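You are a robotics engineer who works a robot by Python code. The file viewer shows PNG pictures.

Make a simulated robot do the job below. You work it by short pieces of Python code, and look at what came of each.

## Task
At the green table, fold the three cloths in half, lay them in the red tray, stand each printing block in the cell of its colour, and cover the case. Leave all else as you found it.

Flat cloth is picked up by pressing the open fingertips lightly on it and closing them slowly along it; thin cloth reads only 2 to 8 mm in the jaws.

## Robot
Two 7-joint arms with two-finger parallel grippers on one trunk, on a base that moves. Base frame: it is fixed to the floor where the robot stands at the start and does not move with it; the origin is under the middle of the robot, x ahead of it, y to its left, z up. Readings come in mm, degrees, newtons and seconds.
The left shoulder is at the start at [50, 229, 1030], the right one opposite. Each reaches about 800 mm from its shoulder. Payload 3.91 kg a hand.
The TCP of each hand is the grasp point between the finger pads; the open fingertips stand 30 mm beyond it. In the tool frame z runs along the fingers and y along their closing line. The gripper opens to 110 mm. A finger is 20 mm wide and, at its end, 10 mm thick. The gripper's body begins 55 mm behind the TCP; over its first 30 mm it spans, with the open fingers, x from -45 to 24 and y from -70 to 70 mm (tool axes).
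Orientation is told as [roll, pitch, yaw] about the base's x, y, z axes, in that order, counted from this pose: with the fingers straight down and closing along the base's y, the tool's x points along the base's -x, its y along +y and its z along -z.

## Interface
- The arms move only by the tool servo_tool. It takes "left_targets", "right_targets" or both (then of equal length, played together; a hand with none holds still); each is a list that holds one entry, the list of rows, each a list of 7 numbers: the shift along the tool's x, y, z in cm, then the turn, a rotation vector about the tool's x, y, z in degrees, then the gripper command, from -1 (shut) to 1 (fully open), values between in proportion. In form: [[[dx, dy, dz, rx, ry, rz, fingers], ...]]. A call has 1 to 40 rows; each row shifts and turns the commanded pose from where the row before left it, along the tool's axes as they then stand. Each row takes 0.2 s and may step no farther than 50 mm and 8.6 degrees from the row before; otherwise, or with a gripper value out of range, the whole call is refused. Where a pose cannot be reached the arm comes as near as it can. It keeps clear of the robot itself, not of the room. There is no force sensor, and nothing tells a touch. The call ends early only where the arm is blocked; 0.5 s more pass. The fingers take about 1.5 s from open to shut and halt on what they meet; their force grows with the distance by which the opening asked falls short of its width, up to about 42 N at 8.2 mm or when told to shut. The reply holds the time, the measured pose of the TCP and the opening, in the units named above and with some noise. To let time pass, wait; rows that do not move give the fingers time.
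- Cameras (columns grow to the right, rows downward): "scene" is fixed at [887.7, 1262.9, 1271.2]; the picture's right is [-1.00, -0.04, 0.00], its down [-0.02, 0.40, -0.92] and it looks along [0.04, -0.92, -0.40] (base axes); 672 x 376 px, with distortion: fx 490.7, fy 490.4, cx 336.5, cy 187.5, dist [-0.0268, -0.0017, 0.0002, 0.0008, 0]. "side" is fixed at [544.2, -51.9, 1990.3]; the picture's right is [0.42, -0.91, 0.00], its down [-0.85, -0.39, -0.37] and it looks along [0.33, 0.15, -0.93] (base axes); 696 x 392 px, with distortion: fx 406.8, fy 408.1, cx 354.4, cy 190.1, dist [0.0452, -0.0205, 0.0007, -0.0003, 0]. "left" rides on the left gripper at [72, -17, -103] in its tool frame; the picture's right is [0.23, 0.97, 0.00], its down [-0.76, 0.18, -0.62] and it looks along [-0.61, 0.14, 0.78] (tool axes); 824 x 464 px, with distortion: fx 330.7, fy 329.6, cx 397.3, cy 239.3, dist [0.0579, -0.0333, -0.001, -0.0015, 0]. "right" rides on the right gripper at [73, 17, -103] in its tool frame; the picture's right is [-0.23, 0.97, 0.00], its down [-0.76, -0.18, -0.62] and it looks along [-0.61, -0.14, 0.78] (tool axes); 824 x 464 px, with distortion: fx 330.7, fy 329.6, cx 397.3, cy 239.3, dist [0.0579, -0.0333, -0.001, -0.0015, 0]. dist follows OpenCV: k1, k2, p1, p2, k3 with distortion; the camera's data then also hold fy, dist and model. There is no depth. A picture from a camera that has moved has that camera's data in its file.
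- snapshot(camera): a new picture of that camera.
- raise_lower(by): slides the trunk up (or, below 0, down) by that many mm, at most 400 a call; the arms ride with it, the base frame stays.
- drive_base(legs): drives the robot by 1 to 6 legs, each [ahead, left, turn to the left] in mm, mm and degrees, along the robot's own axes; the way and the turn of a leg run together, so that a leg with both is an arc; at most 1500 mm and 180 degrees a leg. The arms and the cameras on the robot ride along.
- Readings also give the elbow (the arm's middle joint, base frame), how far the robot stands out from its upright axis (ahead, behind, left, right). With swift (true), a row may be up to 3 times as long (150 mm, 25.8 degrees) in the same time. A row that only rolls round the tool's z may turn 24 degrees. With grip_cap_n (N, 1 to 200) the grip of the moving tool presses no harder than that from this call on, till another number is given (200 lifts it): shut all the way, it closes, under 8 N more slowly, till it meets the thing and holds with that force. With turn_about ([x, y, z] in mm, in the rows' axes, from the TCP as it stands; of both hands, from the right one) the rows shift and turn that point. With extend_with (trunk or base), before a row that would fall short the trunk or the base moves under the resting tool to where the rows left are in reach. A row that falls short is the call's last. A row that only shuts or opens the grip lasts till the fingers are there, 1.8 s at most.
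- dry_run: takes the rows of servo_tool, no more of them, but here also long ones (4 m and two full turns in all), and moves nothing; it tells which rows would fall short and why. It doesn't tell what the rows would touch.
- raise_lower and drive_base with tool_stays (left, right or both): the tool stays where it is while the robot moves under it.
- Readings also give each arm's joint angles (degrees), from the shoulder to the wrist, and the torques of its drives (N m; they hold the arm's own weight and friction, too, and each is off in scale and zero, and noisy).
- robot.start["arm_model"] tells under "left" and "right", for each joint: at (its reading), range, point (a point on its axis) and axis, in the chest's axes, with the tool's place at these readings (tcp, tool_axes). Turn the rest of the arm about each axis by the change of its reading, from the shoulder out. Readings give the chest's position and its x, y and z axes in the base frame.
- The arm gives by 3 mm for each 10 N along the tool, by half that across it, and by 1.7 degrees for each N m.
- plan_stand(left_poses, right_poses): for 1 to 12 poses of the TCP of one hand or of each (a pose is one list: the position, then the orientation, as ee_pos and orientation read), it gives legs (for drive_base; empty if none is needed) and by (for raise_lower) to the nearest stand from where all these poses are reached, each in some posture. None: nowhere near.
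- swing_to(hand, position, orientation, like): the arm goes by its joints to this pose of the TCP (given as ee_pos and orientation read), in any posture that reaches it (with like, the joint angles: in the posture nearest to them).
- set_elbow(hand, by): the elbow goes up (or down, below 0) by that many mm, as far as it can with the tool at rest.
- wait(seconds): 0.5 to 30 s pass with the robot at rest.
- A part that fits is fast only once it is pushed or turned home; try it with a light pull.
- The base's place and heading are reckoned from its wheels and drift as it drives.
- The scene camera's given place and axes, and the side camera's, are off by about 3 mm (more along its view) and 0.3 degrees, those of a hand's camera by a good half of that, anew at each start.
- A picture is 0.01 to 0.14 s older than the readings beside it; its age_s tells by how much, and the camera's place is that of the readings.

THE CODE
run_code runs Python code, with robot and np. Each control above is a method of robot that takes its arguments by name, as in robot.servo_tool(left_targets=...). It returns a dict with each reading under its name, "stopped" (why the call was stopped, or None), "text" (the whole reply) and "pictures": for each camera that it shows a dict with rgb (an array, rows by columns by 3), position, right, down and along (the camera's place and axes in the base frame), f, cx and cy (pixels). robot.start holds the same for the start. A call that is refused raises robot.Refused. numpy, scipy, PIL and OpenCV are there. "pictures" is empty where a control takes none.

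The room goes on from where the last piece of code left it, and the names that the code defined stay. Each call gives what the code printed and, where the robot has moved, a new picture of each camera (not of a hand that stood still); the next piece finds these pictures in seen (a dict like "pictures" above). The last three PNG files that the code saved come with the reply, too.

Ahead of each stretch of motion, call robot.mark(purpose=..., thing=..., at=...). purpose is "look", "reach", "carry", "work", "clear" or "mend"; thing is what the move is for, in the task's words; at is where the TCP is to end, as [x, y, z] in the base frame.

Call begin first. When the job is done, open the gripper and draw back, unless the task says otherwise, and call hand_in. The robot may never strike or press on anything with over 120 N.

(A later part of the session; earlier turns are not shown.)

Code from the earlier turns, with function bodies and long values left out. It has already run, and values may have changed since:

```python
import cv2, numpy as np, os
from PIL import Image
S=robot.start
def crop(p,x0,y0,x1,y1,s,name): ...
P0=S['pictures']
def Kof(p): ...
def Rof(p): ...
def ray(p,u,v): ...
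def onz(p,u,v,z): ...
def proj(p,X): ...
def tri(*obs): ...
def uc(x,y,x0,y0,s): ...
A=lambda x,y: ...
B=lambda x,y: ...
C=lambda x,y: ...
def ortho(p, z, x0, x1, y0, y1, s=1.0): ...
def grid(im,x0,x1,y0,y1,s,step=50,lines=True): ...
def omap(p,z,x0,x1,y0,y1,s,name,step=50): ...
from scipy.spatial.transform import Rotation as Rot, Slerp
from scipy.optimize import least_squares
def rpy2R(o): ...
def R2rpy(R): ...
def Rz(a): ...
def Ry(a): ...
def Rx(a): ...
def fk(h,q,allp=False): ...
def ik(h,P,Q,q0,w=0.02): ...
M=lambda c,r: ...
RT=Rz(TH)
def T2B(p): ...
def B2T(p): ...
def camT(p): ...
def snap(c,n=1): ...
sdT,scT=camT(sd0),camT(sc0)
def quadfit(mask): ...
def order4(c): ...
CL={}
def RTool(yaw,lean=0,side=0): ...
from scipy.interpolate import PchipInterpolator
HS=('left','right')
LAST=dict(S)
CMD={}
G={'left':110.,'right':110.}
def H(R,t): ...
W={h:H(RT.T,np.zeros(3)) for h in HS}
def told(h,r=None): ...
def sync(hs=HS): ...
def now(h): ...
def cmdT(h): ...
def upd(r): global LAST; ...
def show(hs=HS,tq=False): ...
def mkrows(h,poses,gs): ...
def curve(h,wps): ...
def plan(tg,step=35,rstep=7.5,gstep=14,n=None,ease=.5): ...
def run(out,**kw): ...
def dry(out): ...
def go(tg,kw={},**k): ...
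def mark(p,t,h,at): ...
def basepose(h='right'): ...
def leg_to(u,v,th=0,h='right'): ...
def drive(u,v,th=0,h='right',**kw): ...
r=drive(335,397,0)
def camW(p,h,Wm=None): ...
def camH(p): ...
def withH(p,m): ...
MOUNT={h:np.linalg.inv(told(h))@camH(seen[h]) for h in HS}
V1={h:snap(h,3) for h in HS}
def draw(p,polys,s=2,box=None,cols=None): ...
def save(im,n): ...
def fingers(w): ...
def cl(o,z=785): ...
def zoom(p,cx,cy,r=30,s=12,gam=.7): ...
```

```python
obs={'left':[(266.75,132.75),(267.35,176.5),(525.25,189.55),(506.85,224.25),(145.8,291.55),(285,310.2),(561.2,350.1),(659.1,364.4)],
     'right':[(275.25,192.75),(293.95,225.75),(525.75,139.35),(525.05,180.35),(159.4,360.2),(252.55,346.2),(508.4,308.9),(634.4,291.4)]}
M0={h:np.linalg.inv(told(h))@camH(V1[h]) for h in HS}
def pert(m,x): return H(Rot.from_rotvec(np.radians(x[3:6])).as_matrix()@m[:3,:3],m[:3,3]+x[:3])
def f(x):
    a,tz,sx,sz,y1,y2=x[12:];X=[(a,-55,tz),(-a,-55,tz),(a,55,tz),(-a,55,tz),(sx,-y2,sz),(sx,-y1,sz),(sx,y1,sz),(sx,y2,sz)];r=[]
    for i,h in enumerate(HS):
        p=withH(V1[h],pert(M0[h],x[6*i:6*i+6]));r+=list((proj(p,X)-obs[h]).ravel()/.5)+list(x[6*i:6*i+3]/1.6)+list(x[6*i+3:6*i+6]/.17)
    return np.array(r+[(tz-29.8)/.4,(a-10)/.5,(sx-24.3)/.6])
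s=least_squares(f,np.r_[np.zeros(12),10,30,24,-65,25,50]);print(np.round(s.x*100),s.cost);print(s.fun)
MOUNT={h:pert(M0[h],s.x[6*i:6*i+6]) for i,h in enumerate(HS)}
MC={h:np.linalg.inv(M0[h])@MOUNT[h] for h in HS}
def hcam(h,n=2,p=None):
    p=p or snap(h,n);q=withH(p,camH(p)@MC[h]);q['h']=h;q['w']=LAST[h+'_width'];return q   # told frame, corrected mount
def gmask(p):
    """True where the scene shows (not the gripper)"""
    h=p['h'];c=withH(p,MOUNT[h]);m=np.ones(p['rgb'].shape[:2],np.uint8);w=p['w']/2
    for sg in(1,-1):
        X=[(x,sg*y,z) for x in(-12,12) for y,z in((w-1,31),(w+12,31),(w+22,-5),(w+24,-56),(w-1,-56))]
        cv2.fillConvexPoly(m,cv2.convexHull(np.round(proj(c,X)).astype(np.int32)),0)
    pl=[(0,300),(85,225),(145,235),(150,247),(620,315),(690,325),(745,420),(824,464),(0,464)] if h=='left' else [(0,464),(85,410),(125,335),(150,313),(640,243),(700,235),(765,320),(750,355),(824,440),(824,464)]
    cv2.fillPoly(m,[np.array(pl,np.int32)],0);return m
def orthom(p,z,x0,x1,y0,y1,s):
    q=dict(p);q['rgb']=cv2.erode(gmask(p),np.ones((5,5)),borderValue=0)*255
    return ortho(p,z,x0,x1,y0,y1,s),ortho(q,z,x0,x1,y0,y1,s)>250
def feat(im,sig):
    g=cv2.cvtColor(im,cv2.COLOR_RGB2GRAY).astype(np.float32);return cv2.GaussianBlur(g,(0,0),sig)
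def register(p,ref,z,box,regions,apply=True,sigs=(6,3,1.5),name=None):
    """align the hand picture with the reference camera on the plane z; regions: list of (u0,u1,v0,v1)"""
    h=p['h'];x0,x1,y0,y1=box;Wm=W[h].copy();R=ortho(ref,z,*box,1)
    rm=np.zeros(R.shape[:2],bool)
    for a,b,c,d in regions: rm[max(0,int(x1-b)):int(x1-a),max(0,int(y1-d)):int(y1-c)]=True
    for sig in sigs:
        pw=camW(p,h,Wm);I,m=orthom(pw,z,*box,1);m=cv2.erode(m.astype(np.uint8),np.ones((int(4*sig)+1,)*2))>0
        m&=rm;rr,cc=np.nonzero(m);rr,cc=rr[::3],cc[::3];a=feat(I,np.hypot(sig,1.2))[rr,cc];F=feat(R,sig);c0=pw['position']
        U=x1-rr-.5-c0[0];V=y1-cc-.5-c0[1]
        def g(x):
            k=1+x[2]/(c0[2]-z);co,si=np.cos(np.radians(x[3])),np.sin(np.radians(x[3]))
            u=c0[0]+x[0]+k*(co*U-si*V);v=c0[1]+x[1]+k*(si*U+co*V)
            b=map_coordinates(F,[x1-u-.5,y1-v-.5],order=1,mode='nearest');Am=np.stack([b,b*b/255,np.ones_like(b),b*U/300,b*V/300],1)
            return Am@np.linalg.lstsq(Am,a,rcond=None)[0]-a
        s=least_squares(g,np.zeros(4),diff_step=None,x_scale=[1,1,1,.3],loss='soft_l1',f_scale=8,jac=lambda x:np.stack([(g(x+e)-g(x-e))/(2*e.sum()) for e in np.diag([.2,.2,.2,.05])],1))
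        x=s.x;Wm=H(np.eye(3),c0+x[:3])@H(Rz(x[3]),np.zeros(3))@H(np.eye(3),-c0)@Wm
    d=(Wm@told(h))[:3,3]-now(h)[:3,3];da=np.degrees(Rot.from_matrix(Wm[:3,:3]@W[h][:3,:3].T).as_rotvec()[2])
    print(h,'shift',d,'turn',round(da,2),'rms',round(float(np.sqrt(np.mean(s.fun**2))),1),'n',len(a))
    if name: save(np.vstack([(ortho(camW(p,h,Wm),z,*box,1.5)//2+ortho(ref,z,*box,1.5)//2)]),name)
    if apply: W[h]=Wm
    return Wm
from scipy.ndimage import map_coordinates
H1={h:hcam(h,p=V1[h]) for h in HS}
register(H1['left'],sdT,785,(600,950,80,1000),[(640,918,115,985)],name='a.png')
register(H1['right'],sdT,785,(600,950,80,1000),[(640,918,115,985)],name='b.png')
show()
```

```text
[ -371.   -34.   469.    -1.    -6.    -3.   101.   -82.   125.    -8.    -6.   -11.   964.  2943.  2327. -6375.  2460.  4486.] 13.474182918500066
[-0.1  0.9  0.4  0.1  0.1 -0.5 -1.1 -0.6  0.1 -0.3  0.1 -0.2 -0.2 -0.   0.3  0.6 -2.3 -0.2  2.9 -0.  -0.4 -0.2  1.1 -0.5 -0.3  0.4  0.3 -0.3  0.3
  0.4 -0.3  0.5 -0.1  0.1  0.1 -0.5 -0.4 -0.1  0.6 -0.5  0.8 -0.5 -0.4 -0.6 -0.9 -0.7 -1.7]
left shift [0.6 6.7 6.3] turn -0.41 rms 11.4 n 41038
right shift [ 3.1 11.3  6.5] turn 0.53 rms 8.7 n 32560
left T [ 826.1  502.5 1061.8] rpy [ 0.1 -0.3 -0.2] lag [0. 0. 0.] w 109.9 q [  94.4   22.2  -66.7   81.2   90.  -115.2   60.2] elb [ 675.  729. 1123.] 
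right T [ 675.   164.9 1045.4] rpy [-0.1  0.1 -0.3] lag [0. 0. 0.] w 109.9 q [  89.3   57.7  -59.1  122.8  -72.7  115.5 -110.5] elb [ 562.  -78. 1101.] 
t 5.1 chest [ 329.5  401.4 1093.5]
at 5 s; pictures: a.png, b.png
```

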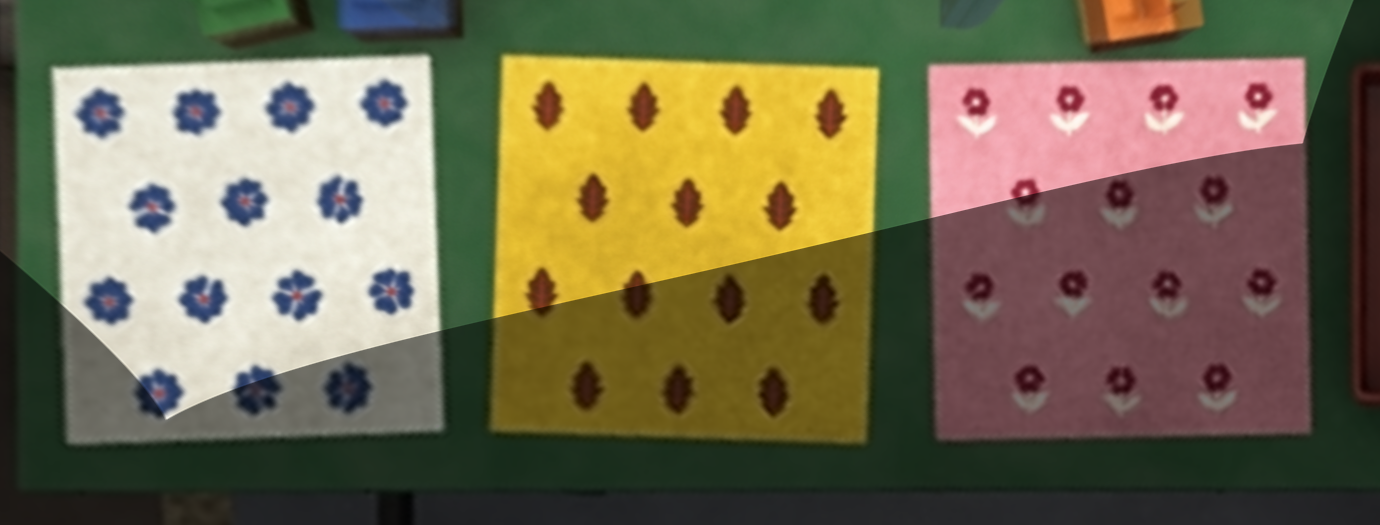

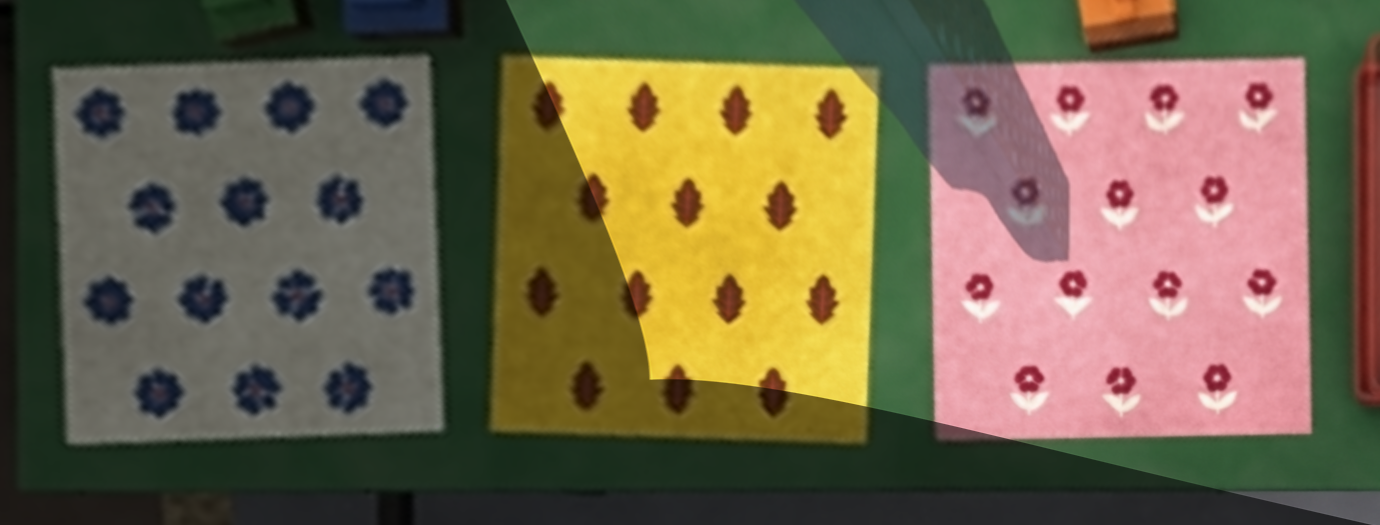

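```python
def cframe(o):
    c=sum(o.values())/4;d=(o['fl']+o['fr']-o['nl']-o['nr'])/2;e=(o['fl']+o['nl']-o['fr']-o['nr'])/2
    a=np.degrees(np.arctan2(d[1],d[0])+np.arctan2(-e[0],e[1]))/2;return np.array(c,float),float(a)
SG={'left':1,'right':-1};ZC=785.
def tipPose(fr,x,y,hgt,lean=0,yaw=-90):
    """TCP pose for fingertip centre at cloth coords (x,y), hgt above the cloth"""
    c,a=fr;R=Rz(a)@RTool(yaw,lean);p=np.r_[c,ZC]+Rz(a)@np.array([x,y,hgt]);return p-30*R[:,2],R
fr=cframe(CL['pink']);print(fr)
pl=plan({h:[(*tipPose(fr,95,SG[h]*98,45),40)] for h in HS});dry(pl)
mark('reach','pink cloth','right',tipPose(fr,95,-98,0)[0])
run(pl);show(tq=True)
H2={h:hcam(h) for h in HS}
for h,n in zip(HS,'ab'): register(H2[h],sdT,785,(600,950,80,700),[(640,918,115,690)],name=n+'.png',apply=False)
```

```text
(array([783.8, 253.6]), 1.0683810710906982)
14 rows: every row is in reach
left T [877.3 353.5 860.4] rpy [  0.    0.  -88.9] lag [0.4 0.2 0.4] w 39.8 q [ 85.3  -4.3 -90.2  49.5  86.4 -87.1 -34.4] elb [ 688.  586. 1066.] ('tq', [15.68, -1.32, 3.54, 0.91, -0.13, -0.11, 0.39])
right T [880.6 157.8 860.3] rpy [  0.   -0.2 -89. ] lag [0.1 0.4 0.3] w 39.8 q [ 80.4  39.6 -82.2  77.1 -97.7  90.1 -53.7] elb [ 630.   -8. 1053.] ('tq', [11.49, 1.38, 5.07, 0.57, -0.1, 0.03, 0.0])
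t 8.5 chest [ 329.8  401.9 1092.4]
left shift [2.  0.6 0.3] turn 0.4 rms 16.5 n 9383
right shift [ 0.3 -0.3 -1.8] turn -0.06 rms 8.3 n 9230
at 9 s; pictures: scene, right, left, side, a.png, b.png
```

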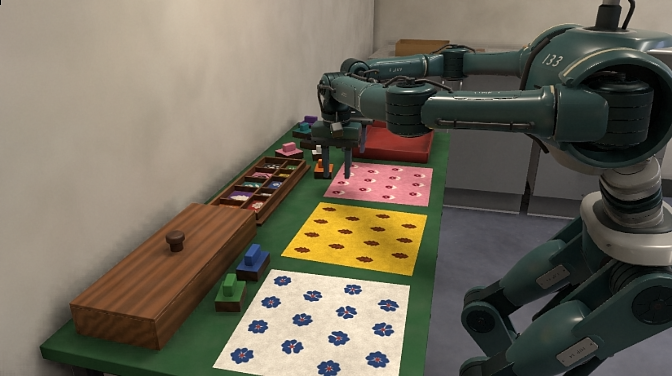

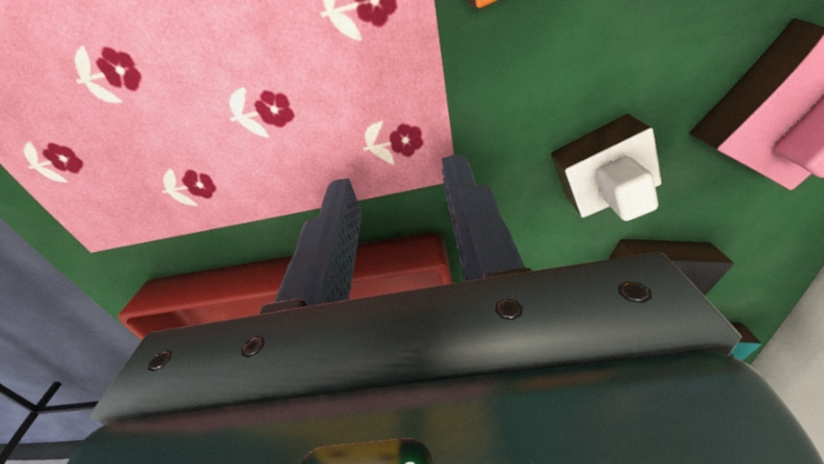

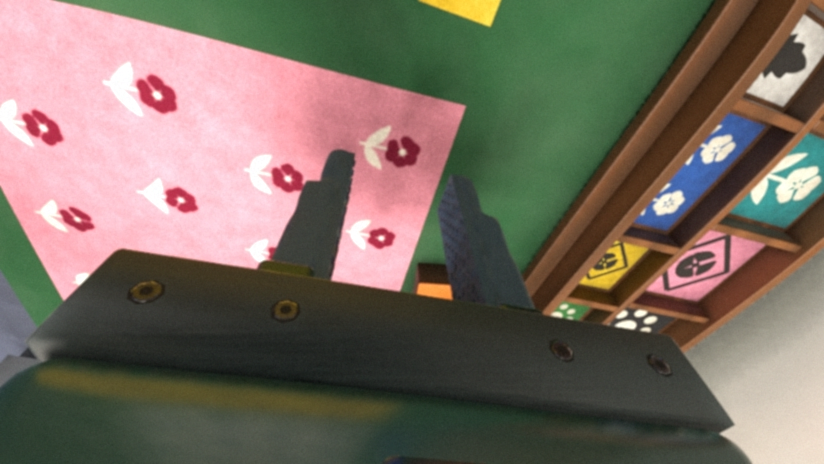

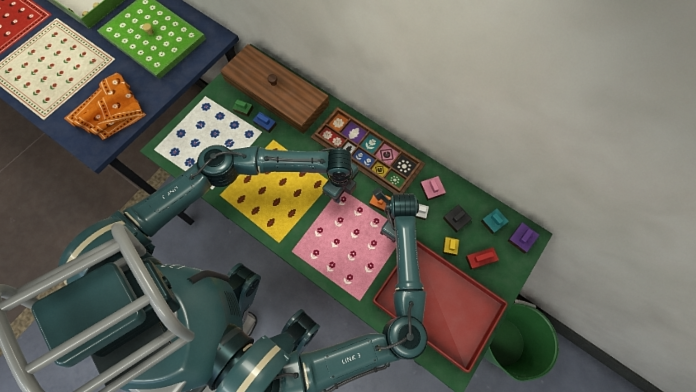

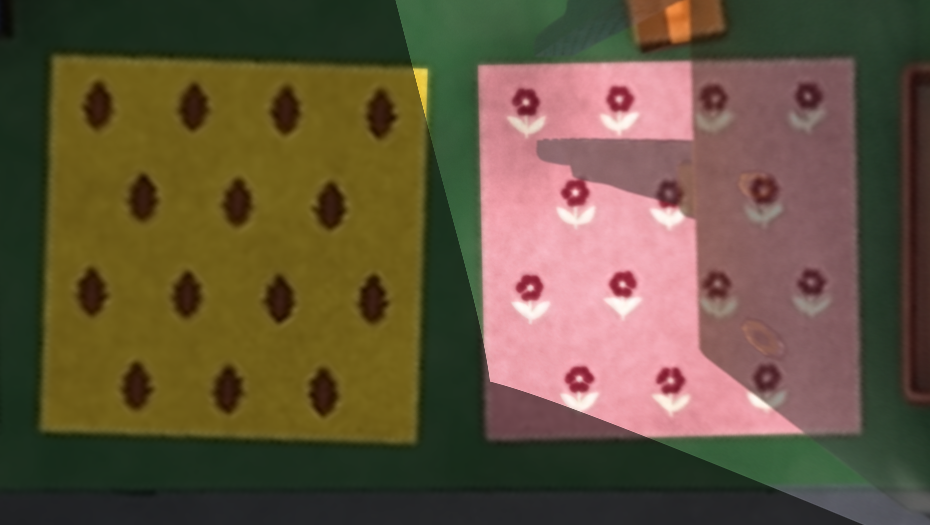

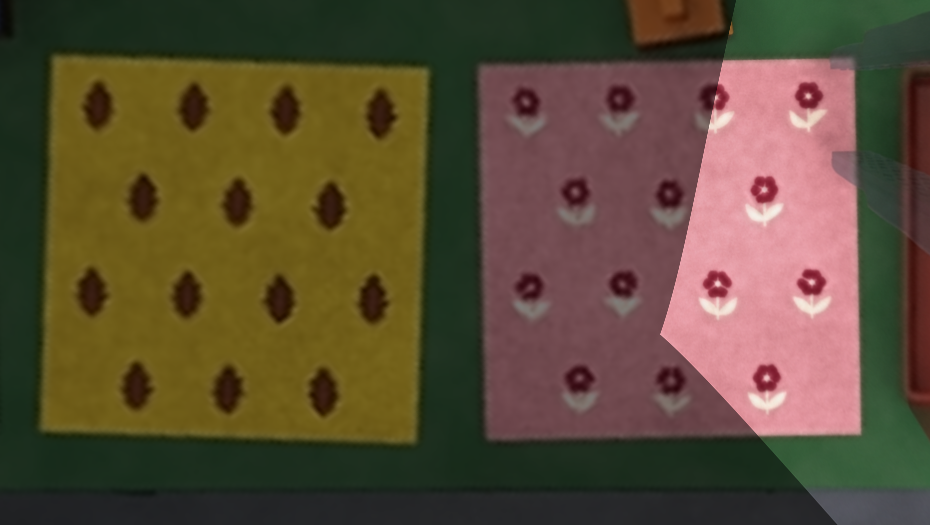

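```python
for h in HS: register(H2[h],sdT,785,(600,950,80,700),[(640,918,115,690)])
go({h:[(*tipPose(fr,97,SG[h]*98,15),40),(*tipPose(fr,97,SG[h]*98,1.5),40)] for h in HS},step=14);show(tq=True)
go({h:[(*tipPose(fr,97,SG[h]*98,-2),40)] for h in HS},n=2);show(tq=True)
```

```text
left shift [2.  0.6 0.3] turn 0.4 rms 16.5 n 9383
right shift [ 0.3 -0.3 -1.8] turn -0.06 rms 8.3 n 9230
left T [879.3 353.8 818.5] rpy [  0.   0. -89.] lag [0.4 0.4 2. ] w 39.8 q [ 80.9  -5.5 -91.6  46.5  83.9 -83.4 -36.2] elb [ 684.  579. 1046.] ('tq', [13.85, -1.14, 2.57, 0.89, 0.08, 0.1, 0.38])
right T [882.9 158.  817.3] rpy [  0.1  -0.2 -88.9] lag [0.3 0.6 0.8] w 39.8 q [ 77.3  38.4 -84.8  74.7 -99.1  84.8 -54.7] elb [ 631.   -3. 1038.] ('tq', [11.04, 0.29, 4.77, 0.64, 0.12, 0.04, 0.05])
t 9.7 chest [ 329.8  402.5 1092. ]
left T [879.2 353.9 818.4] rpy [  0.2   0.  -88.9] lag [0.3 0.5 5.4] w 39.8 q [ 80.9  -5.5 -91.6  46.7  83.7 -83.2 -36.1] elb [ 684.  579. 1045.] ('tq', [11.12, -2.21, 1.79, 0.32, -0.17, 0.22, 0.22])
right T [882.8 158.  817.2] rpy [  0.1  -0.2 -88.9] lag [0.2 0.6 4.2] w 39.8 q [ 77.2  38.4 -84.8  74.6 -99.1  84.7 -54.7] elb [ 631.   -3. 1038.] ('tq', [8.66, -0.35, 3.64, 0.37, 0.19, -0.04, 0.06])
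t 10.3 chest [ 329.4  402.6 1092.1]
at 10 s; pictures: scene, right, left, side
```

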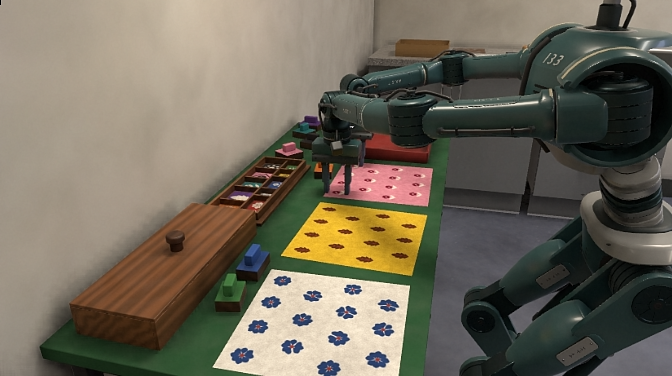

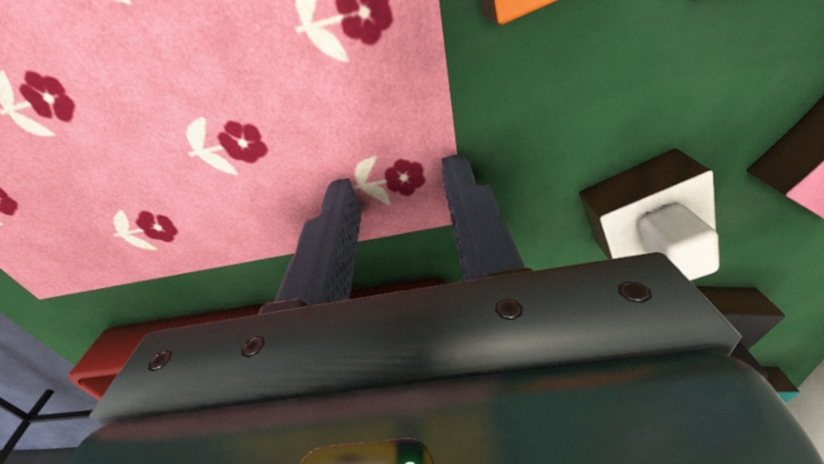

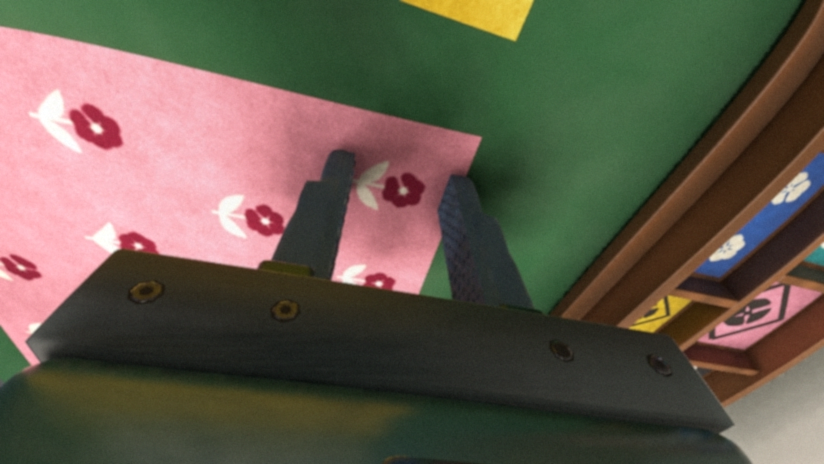

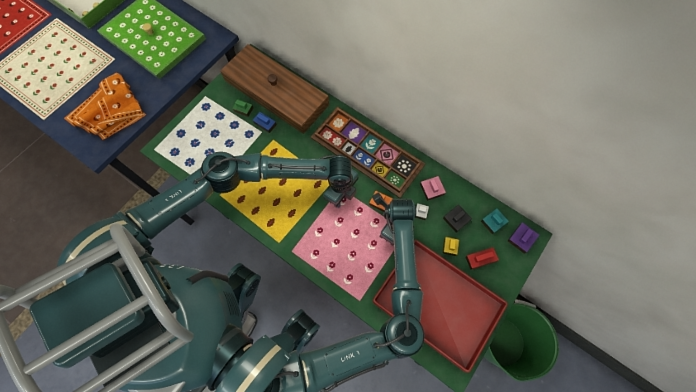

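```python
mark('work','pink cloth','right',tipPose(fr,79,-98,0)[0])
def pinch(frm,x0,x1,ys,hg,n=9,yaw=-90):
    out={}
    for h in HS:
        ts=np.r_[np.arange(1,n+1)/n,1,1];g0=G[h]
        poses=[(lambda p,R:H(R,p))(*tipPose(frm,x0+(x1-x0)*t,ys[h],hg[h],0,yaw)) for t in ts]
        rows,end=mkrows(h,poses,g0*(1-ts));out[h]=(rows,end,0.)
    return run(out)
pinch(fr,97,79,{'left':98,'right':-98},{'left':-1,'right':-2});show(tq=True)
```

```text
left T [863.7 353.5 818.5] rpy [  0.5  -0.2 -89. ] lag [2.8 0.4 4.5] w 1.8 q [ 80.7  -2.5 -91.6  54.4  82.8 -83.3 -31.3] elb [ 686.  595. 1043.] ('tq', [10.33, -2.06, 2.26, 1.64, 0.72, -0.97, 0.32])
right T [867.  158.4 817.4] rpy [  0.6  -0.2 -88.9] lag [2.5 1.3 4.4] w 0.0 q [ 76.8  41.3 -84.9  80.5 -99.7  84.4 -51.7] elb [ 622.  -16. 1038.] ('tq', [7.43, 2.28, 3.13, 0.94, 0.79, 0.73, 0.13])
t 12.6 chest [ 330.1  402.4 1091.9]
at 13 s; pictures: scene, right, left, side
```

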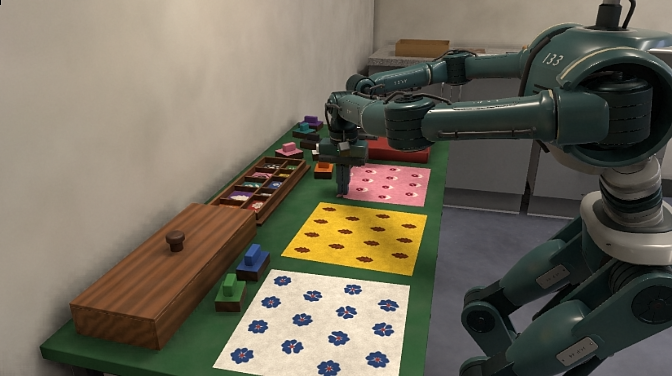

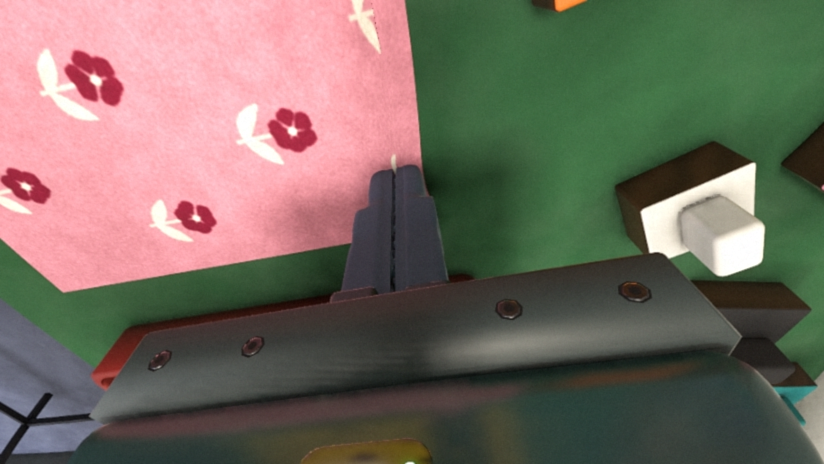

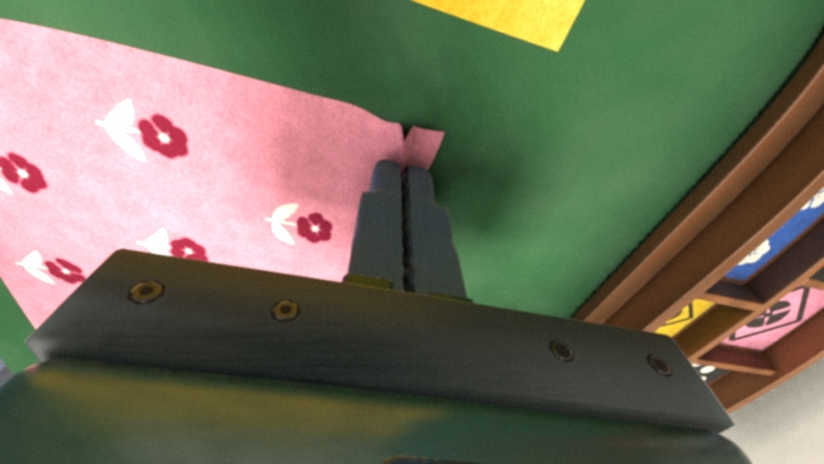

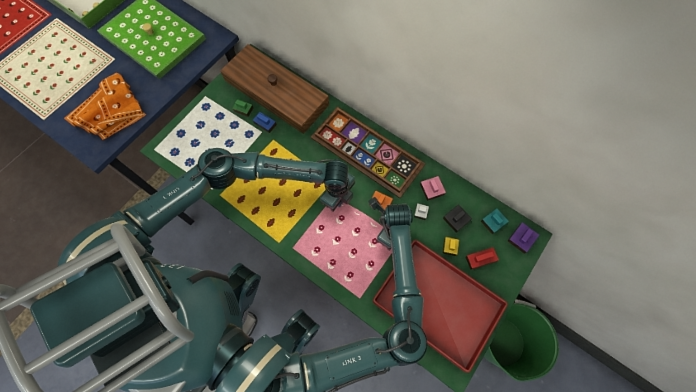

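```python
a,b=snap('left',3),snap('right',3)
crop(a,280,70,500,240,6,'a.png');crop(b,280,0,500,260,5,'b.png')
crop(snap('scene',3),310,140,440,215,10,'c.png')
```

```text
at 13 s; pictures: a.png, b.png, c.png
```

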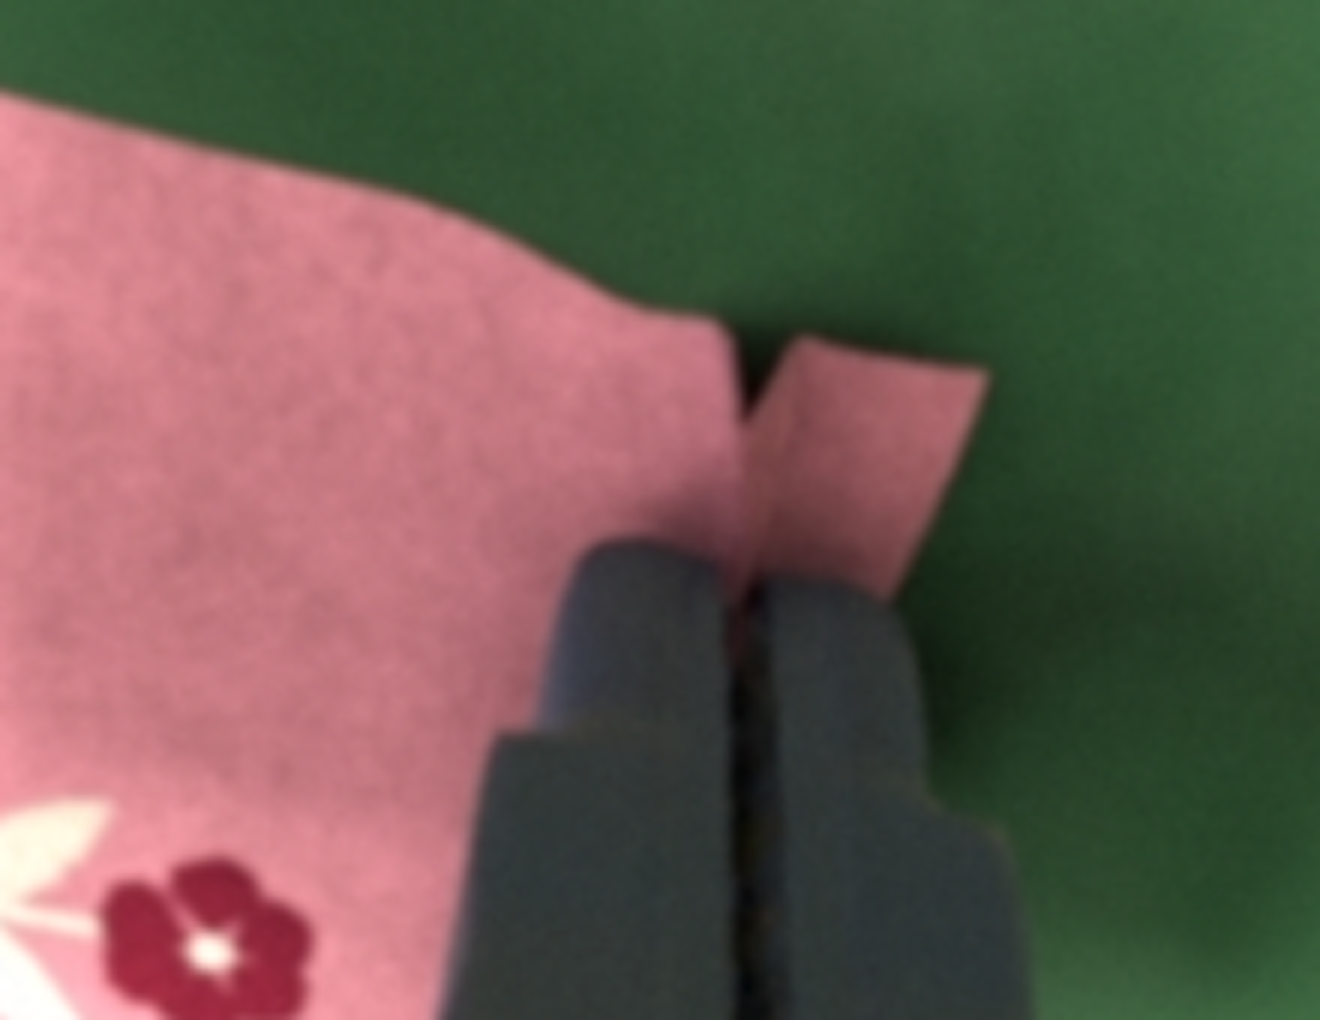

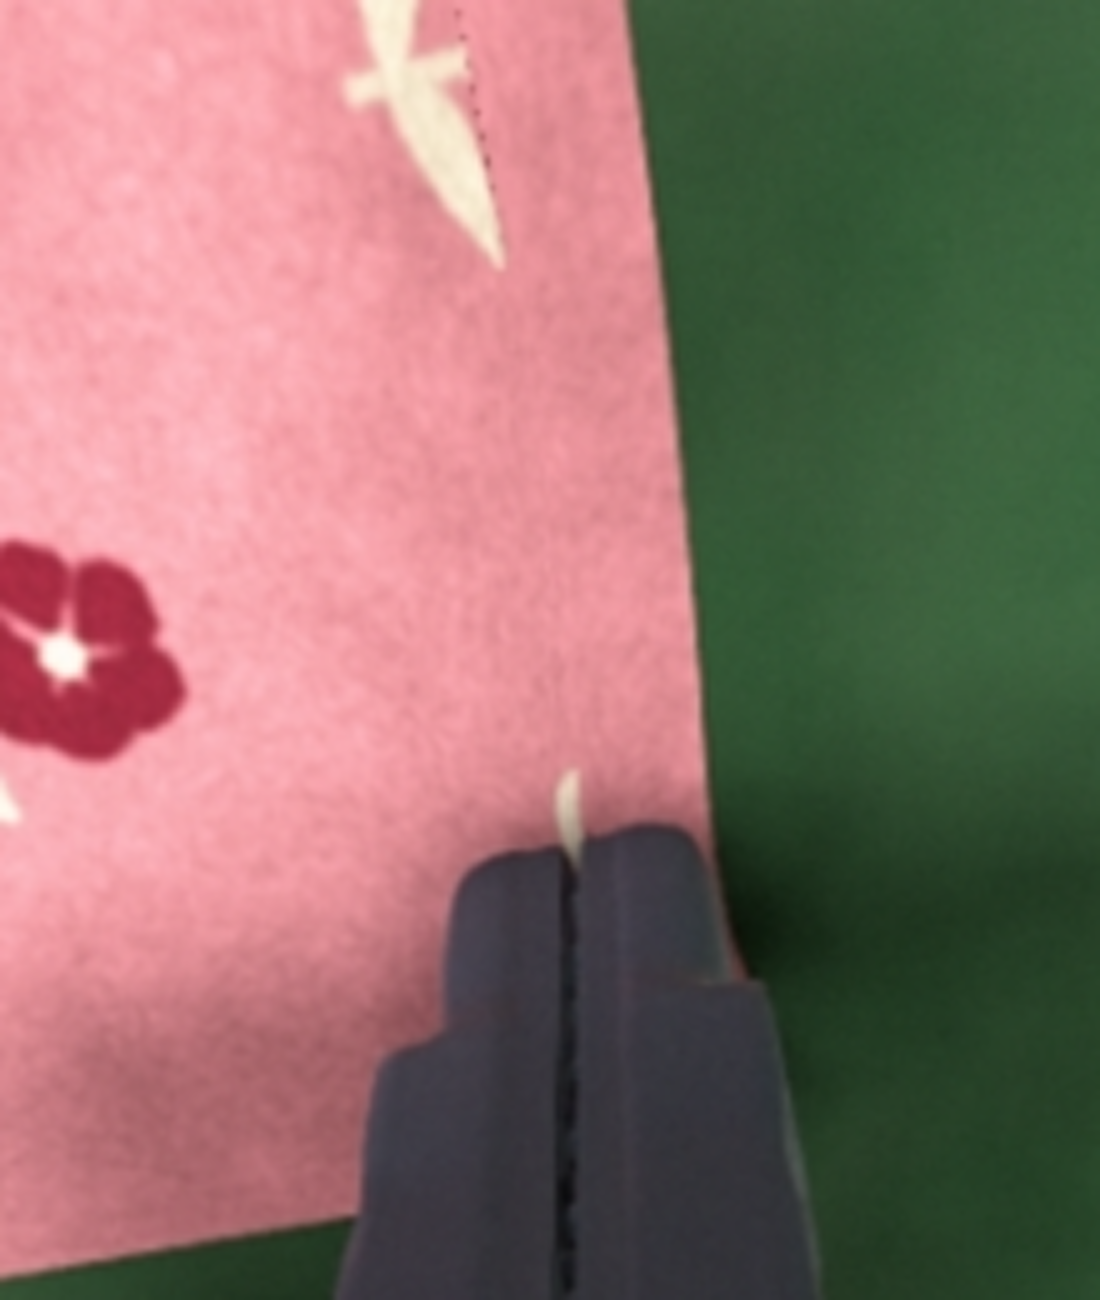

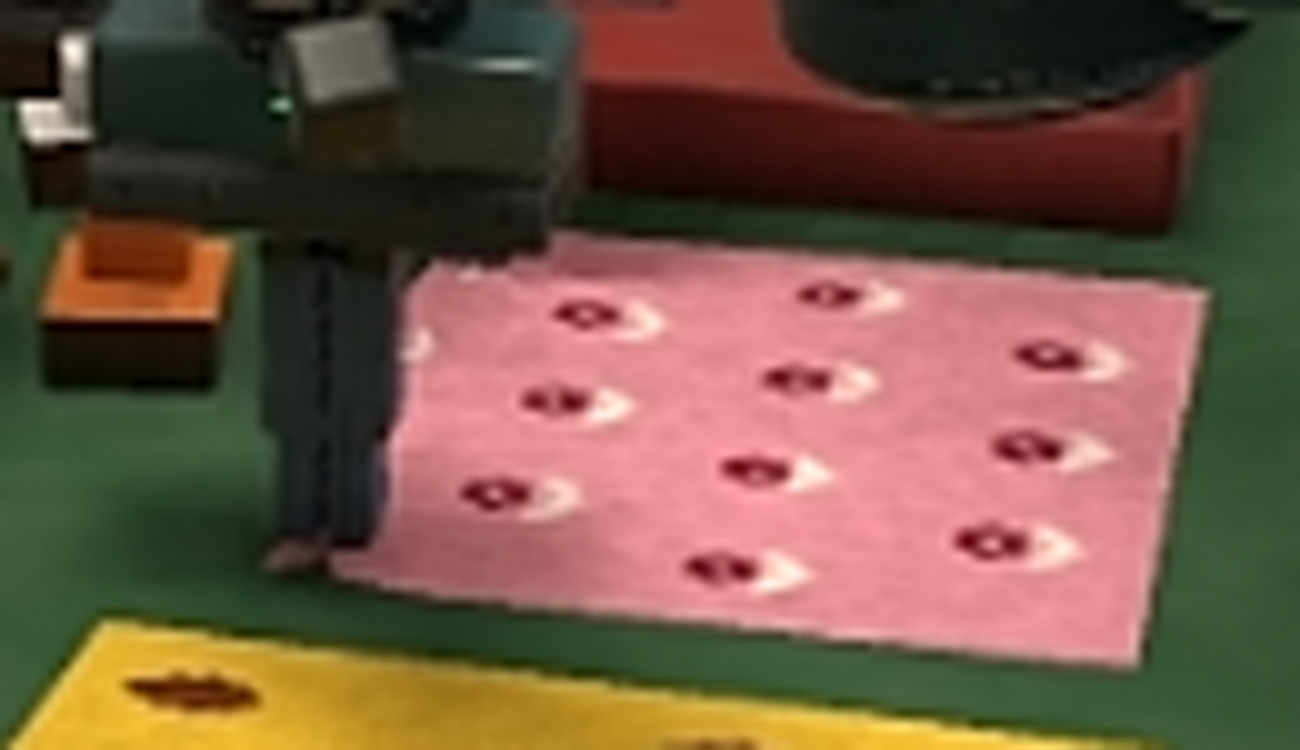

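```python
mark('work','pink cloth','right',tipPose(fr,-70,-98,8,30)[0])
go({h:[(*tipPose(fr,77,SG[h]*98,18,0),0),(*tipPose(fr,58,SG[h]*98,46,5),0),(*tipPose(fr,25,SG[h]*98,64,12),0)] for h in HS},step=14);show(tq=True)
crop(snap('scene',2),300,110,450,220,8,'c.png')
```

```text
left T [801.1 352.5 878.6] rpy [ 11.8  -0.2 -88.9] lag [0.4 0.6 0.2] w 1.8 q [ 87.7   6.6 -92.7  86.5  76.2 -85.   -7.9] elb [ 691.  644. 1082.] ('tq', [15.12, -1.39, 5.41, 1.13, -0.22, -0.27, 0.3])
right T [804.5 156.6 878. ] rpy [ 12.2   0.1 -88.8] lag [ 0.1  0.6 -0.3] w 0.0 q [  79.2   56.3  -82.   109.5 -105.5   83.5  -37.6] elb [ 568.  -72. 1061.] ('tq', [8.73, 0.49, 5.16, 0.21, -0.12, 0.06, 0.0])
t 14.8 chest [ 330.5  402.4 1092.9]
at 15 s; pictures: scene, right, left, side, c.png
```

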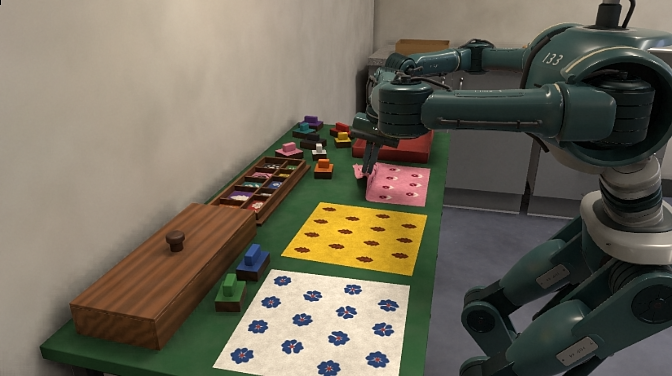

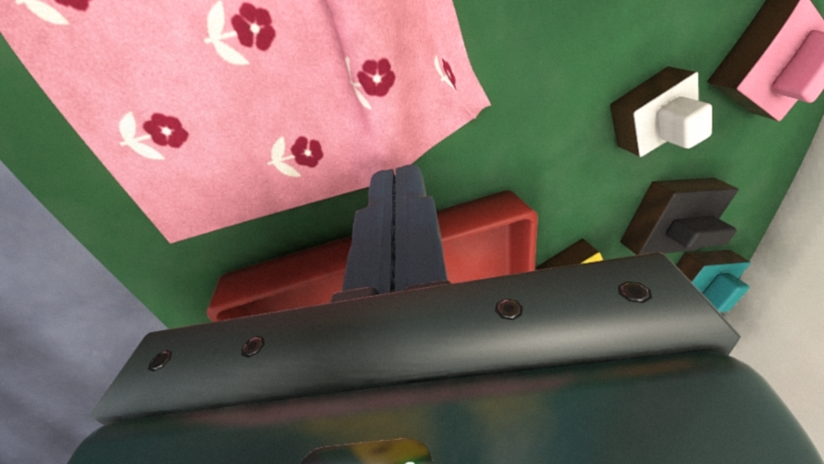

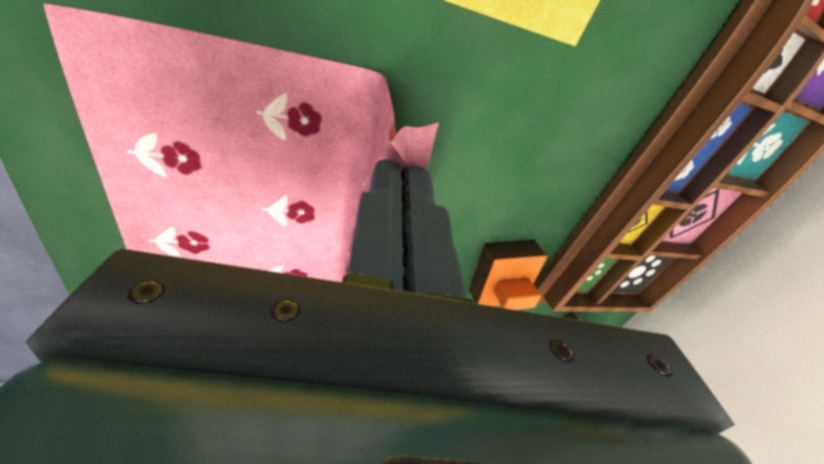

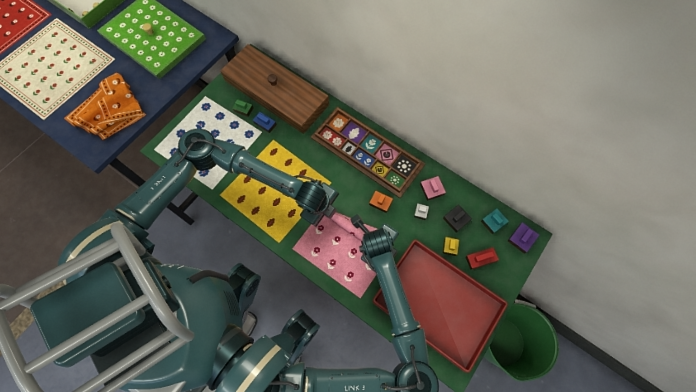

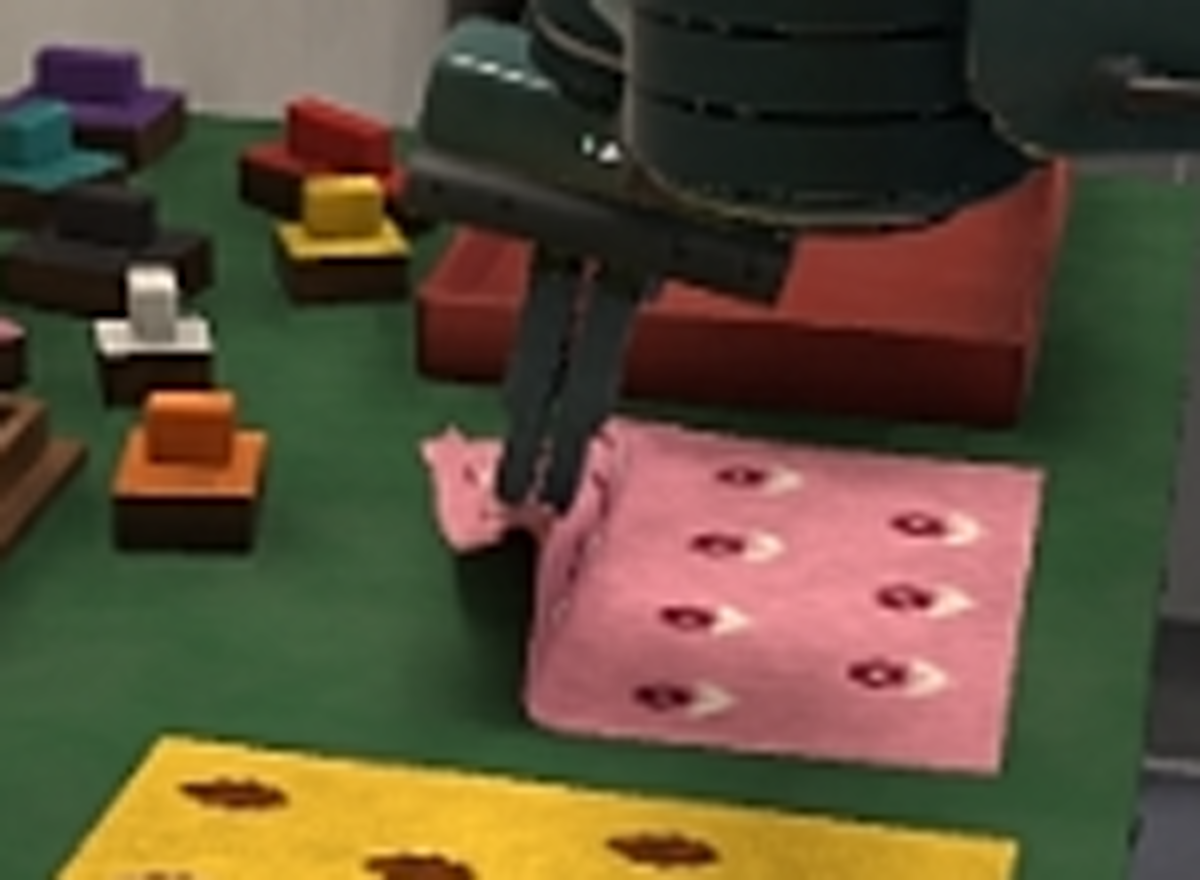

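```python
mark('mend','pink cloth','right',tipPose(fr,89,-95,0)[0])
go({'left':[(*tipPose(fr,60,98,44,5),0),(*tipPose(fr,79,98,8,0),0)],'right':[(*tipPose(fr,60,-97,62,5),35),(*tipPose(fr,86,-95,42,0),56)]},step=16);show(tq=True)
p=hcam('right',3);omap(camW(p,'right'),785,740,960,90,330,4,'a.png',20)
crop(snap('scene',2),300,110,450,220,8,'c.png')
```

```text
left T [861.2 353.7 823.1] rpy [  0.   0. -89.] lag [0.3 0.6 0.1] w 1.8 q [ 80.9  -2.3 -91.   55.   82.9 -84.3 -31.1] elb [ 686.  596. 1045.] ('tq', [15.75, -1.35, 4.25, 1.92, -0.08, -0.17, 0.37])
right T [872.5 161.1 856.3] rpy [ -0.1   0.  -88.8] lag [ 1.   0.9 -0.7] w 55.9 q [ 80.   40.6 -82.7  79.8 -97.5  89.5 -52.2] elb [ 627.  -13. 1053.] ('tq', [10.86, 1.42, 5.37, 0.36, -0.01, 0.04, 0.05])
t 16.5 chest [ 330.5  402.5 1092.9]
at 17 s; pictures: scene, right, left, side, a.png, c.png
```

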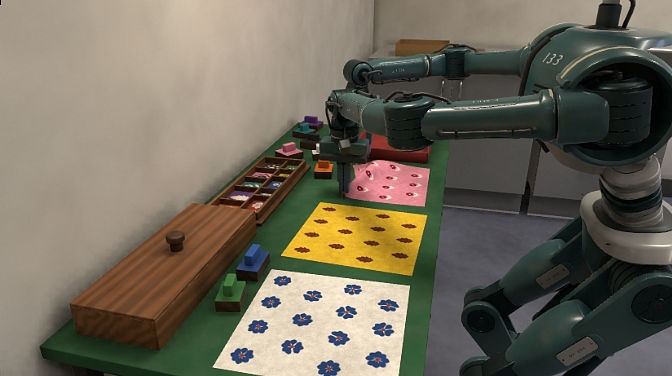

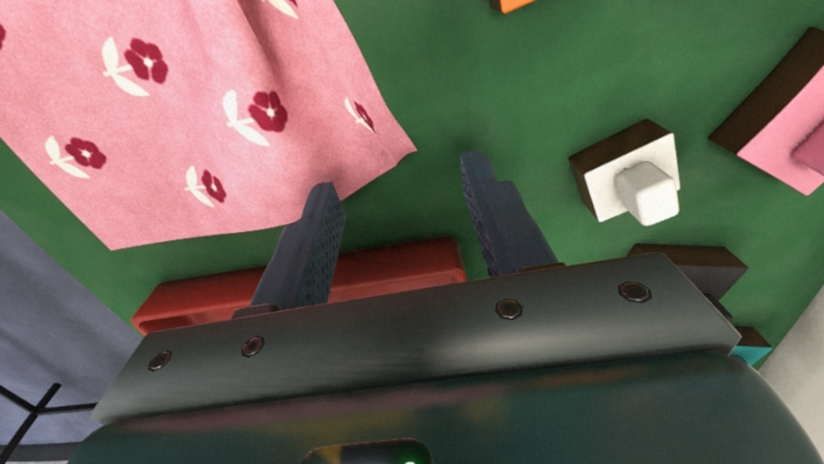

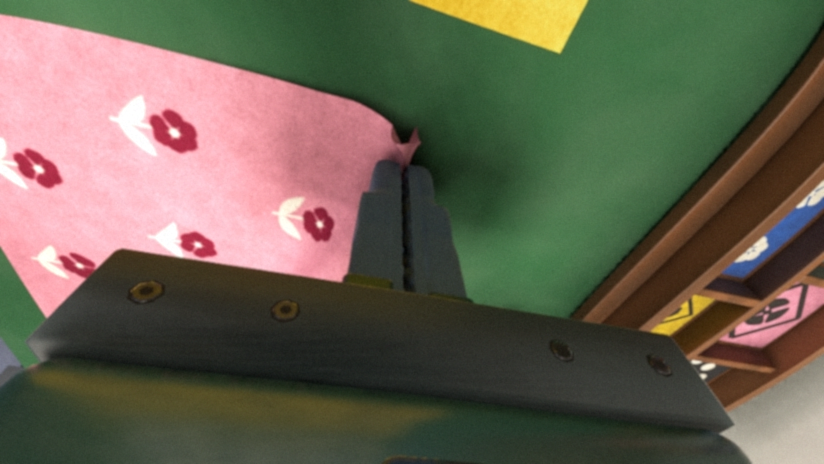

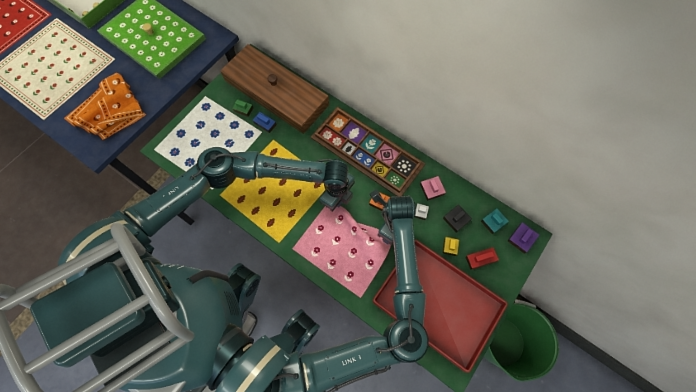

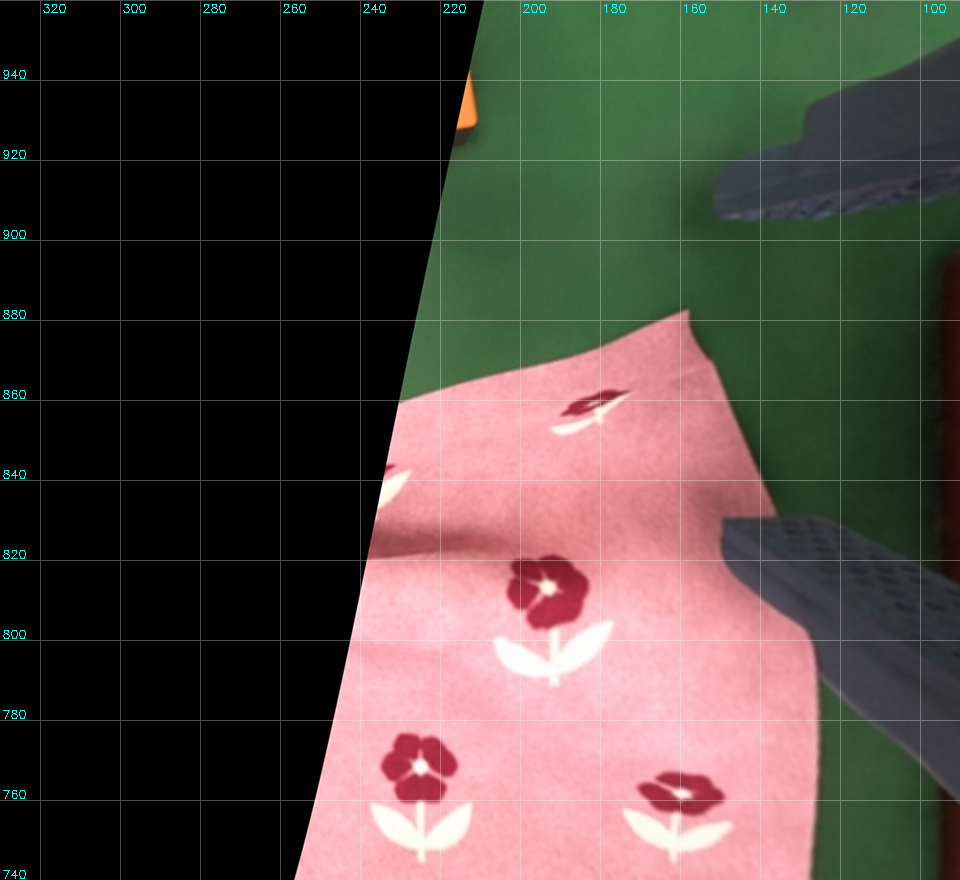

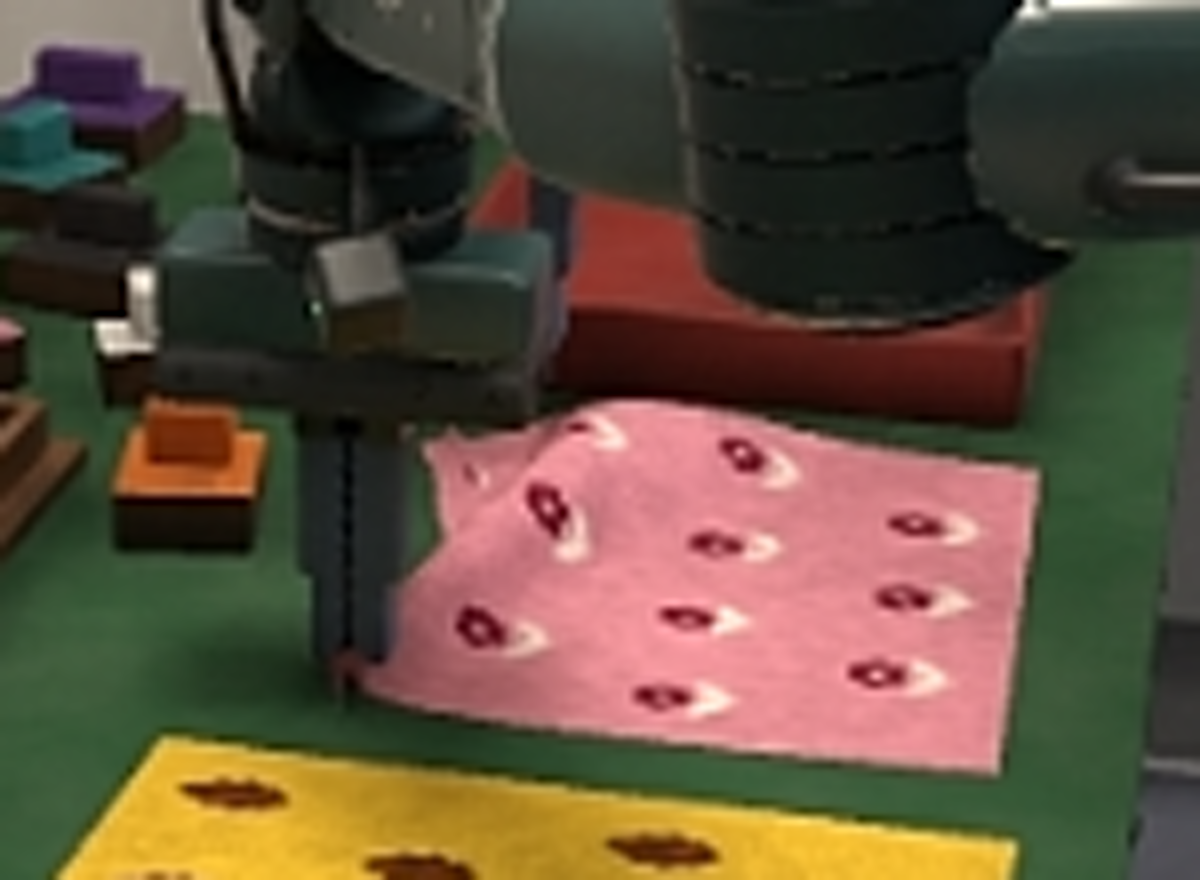

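```python
crop(p,200,0,460,240,6,'a.png')
crop(snap('left',3),300,60,500,220,7,'b.png')
crop(snap('side',4),285,185,405,305,10,'c.png')
```

```text
at 17 s; pictures: a.png, b.png, c.png
```

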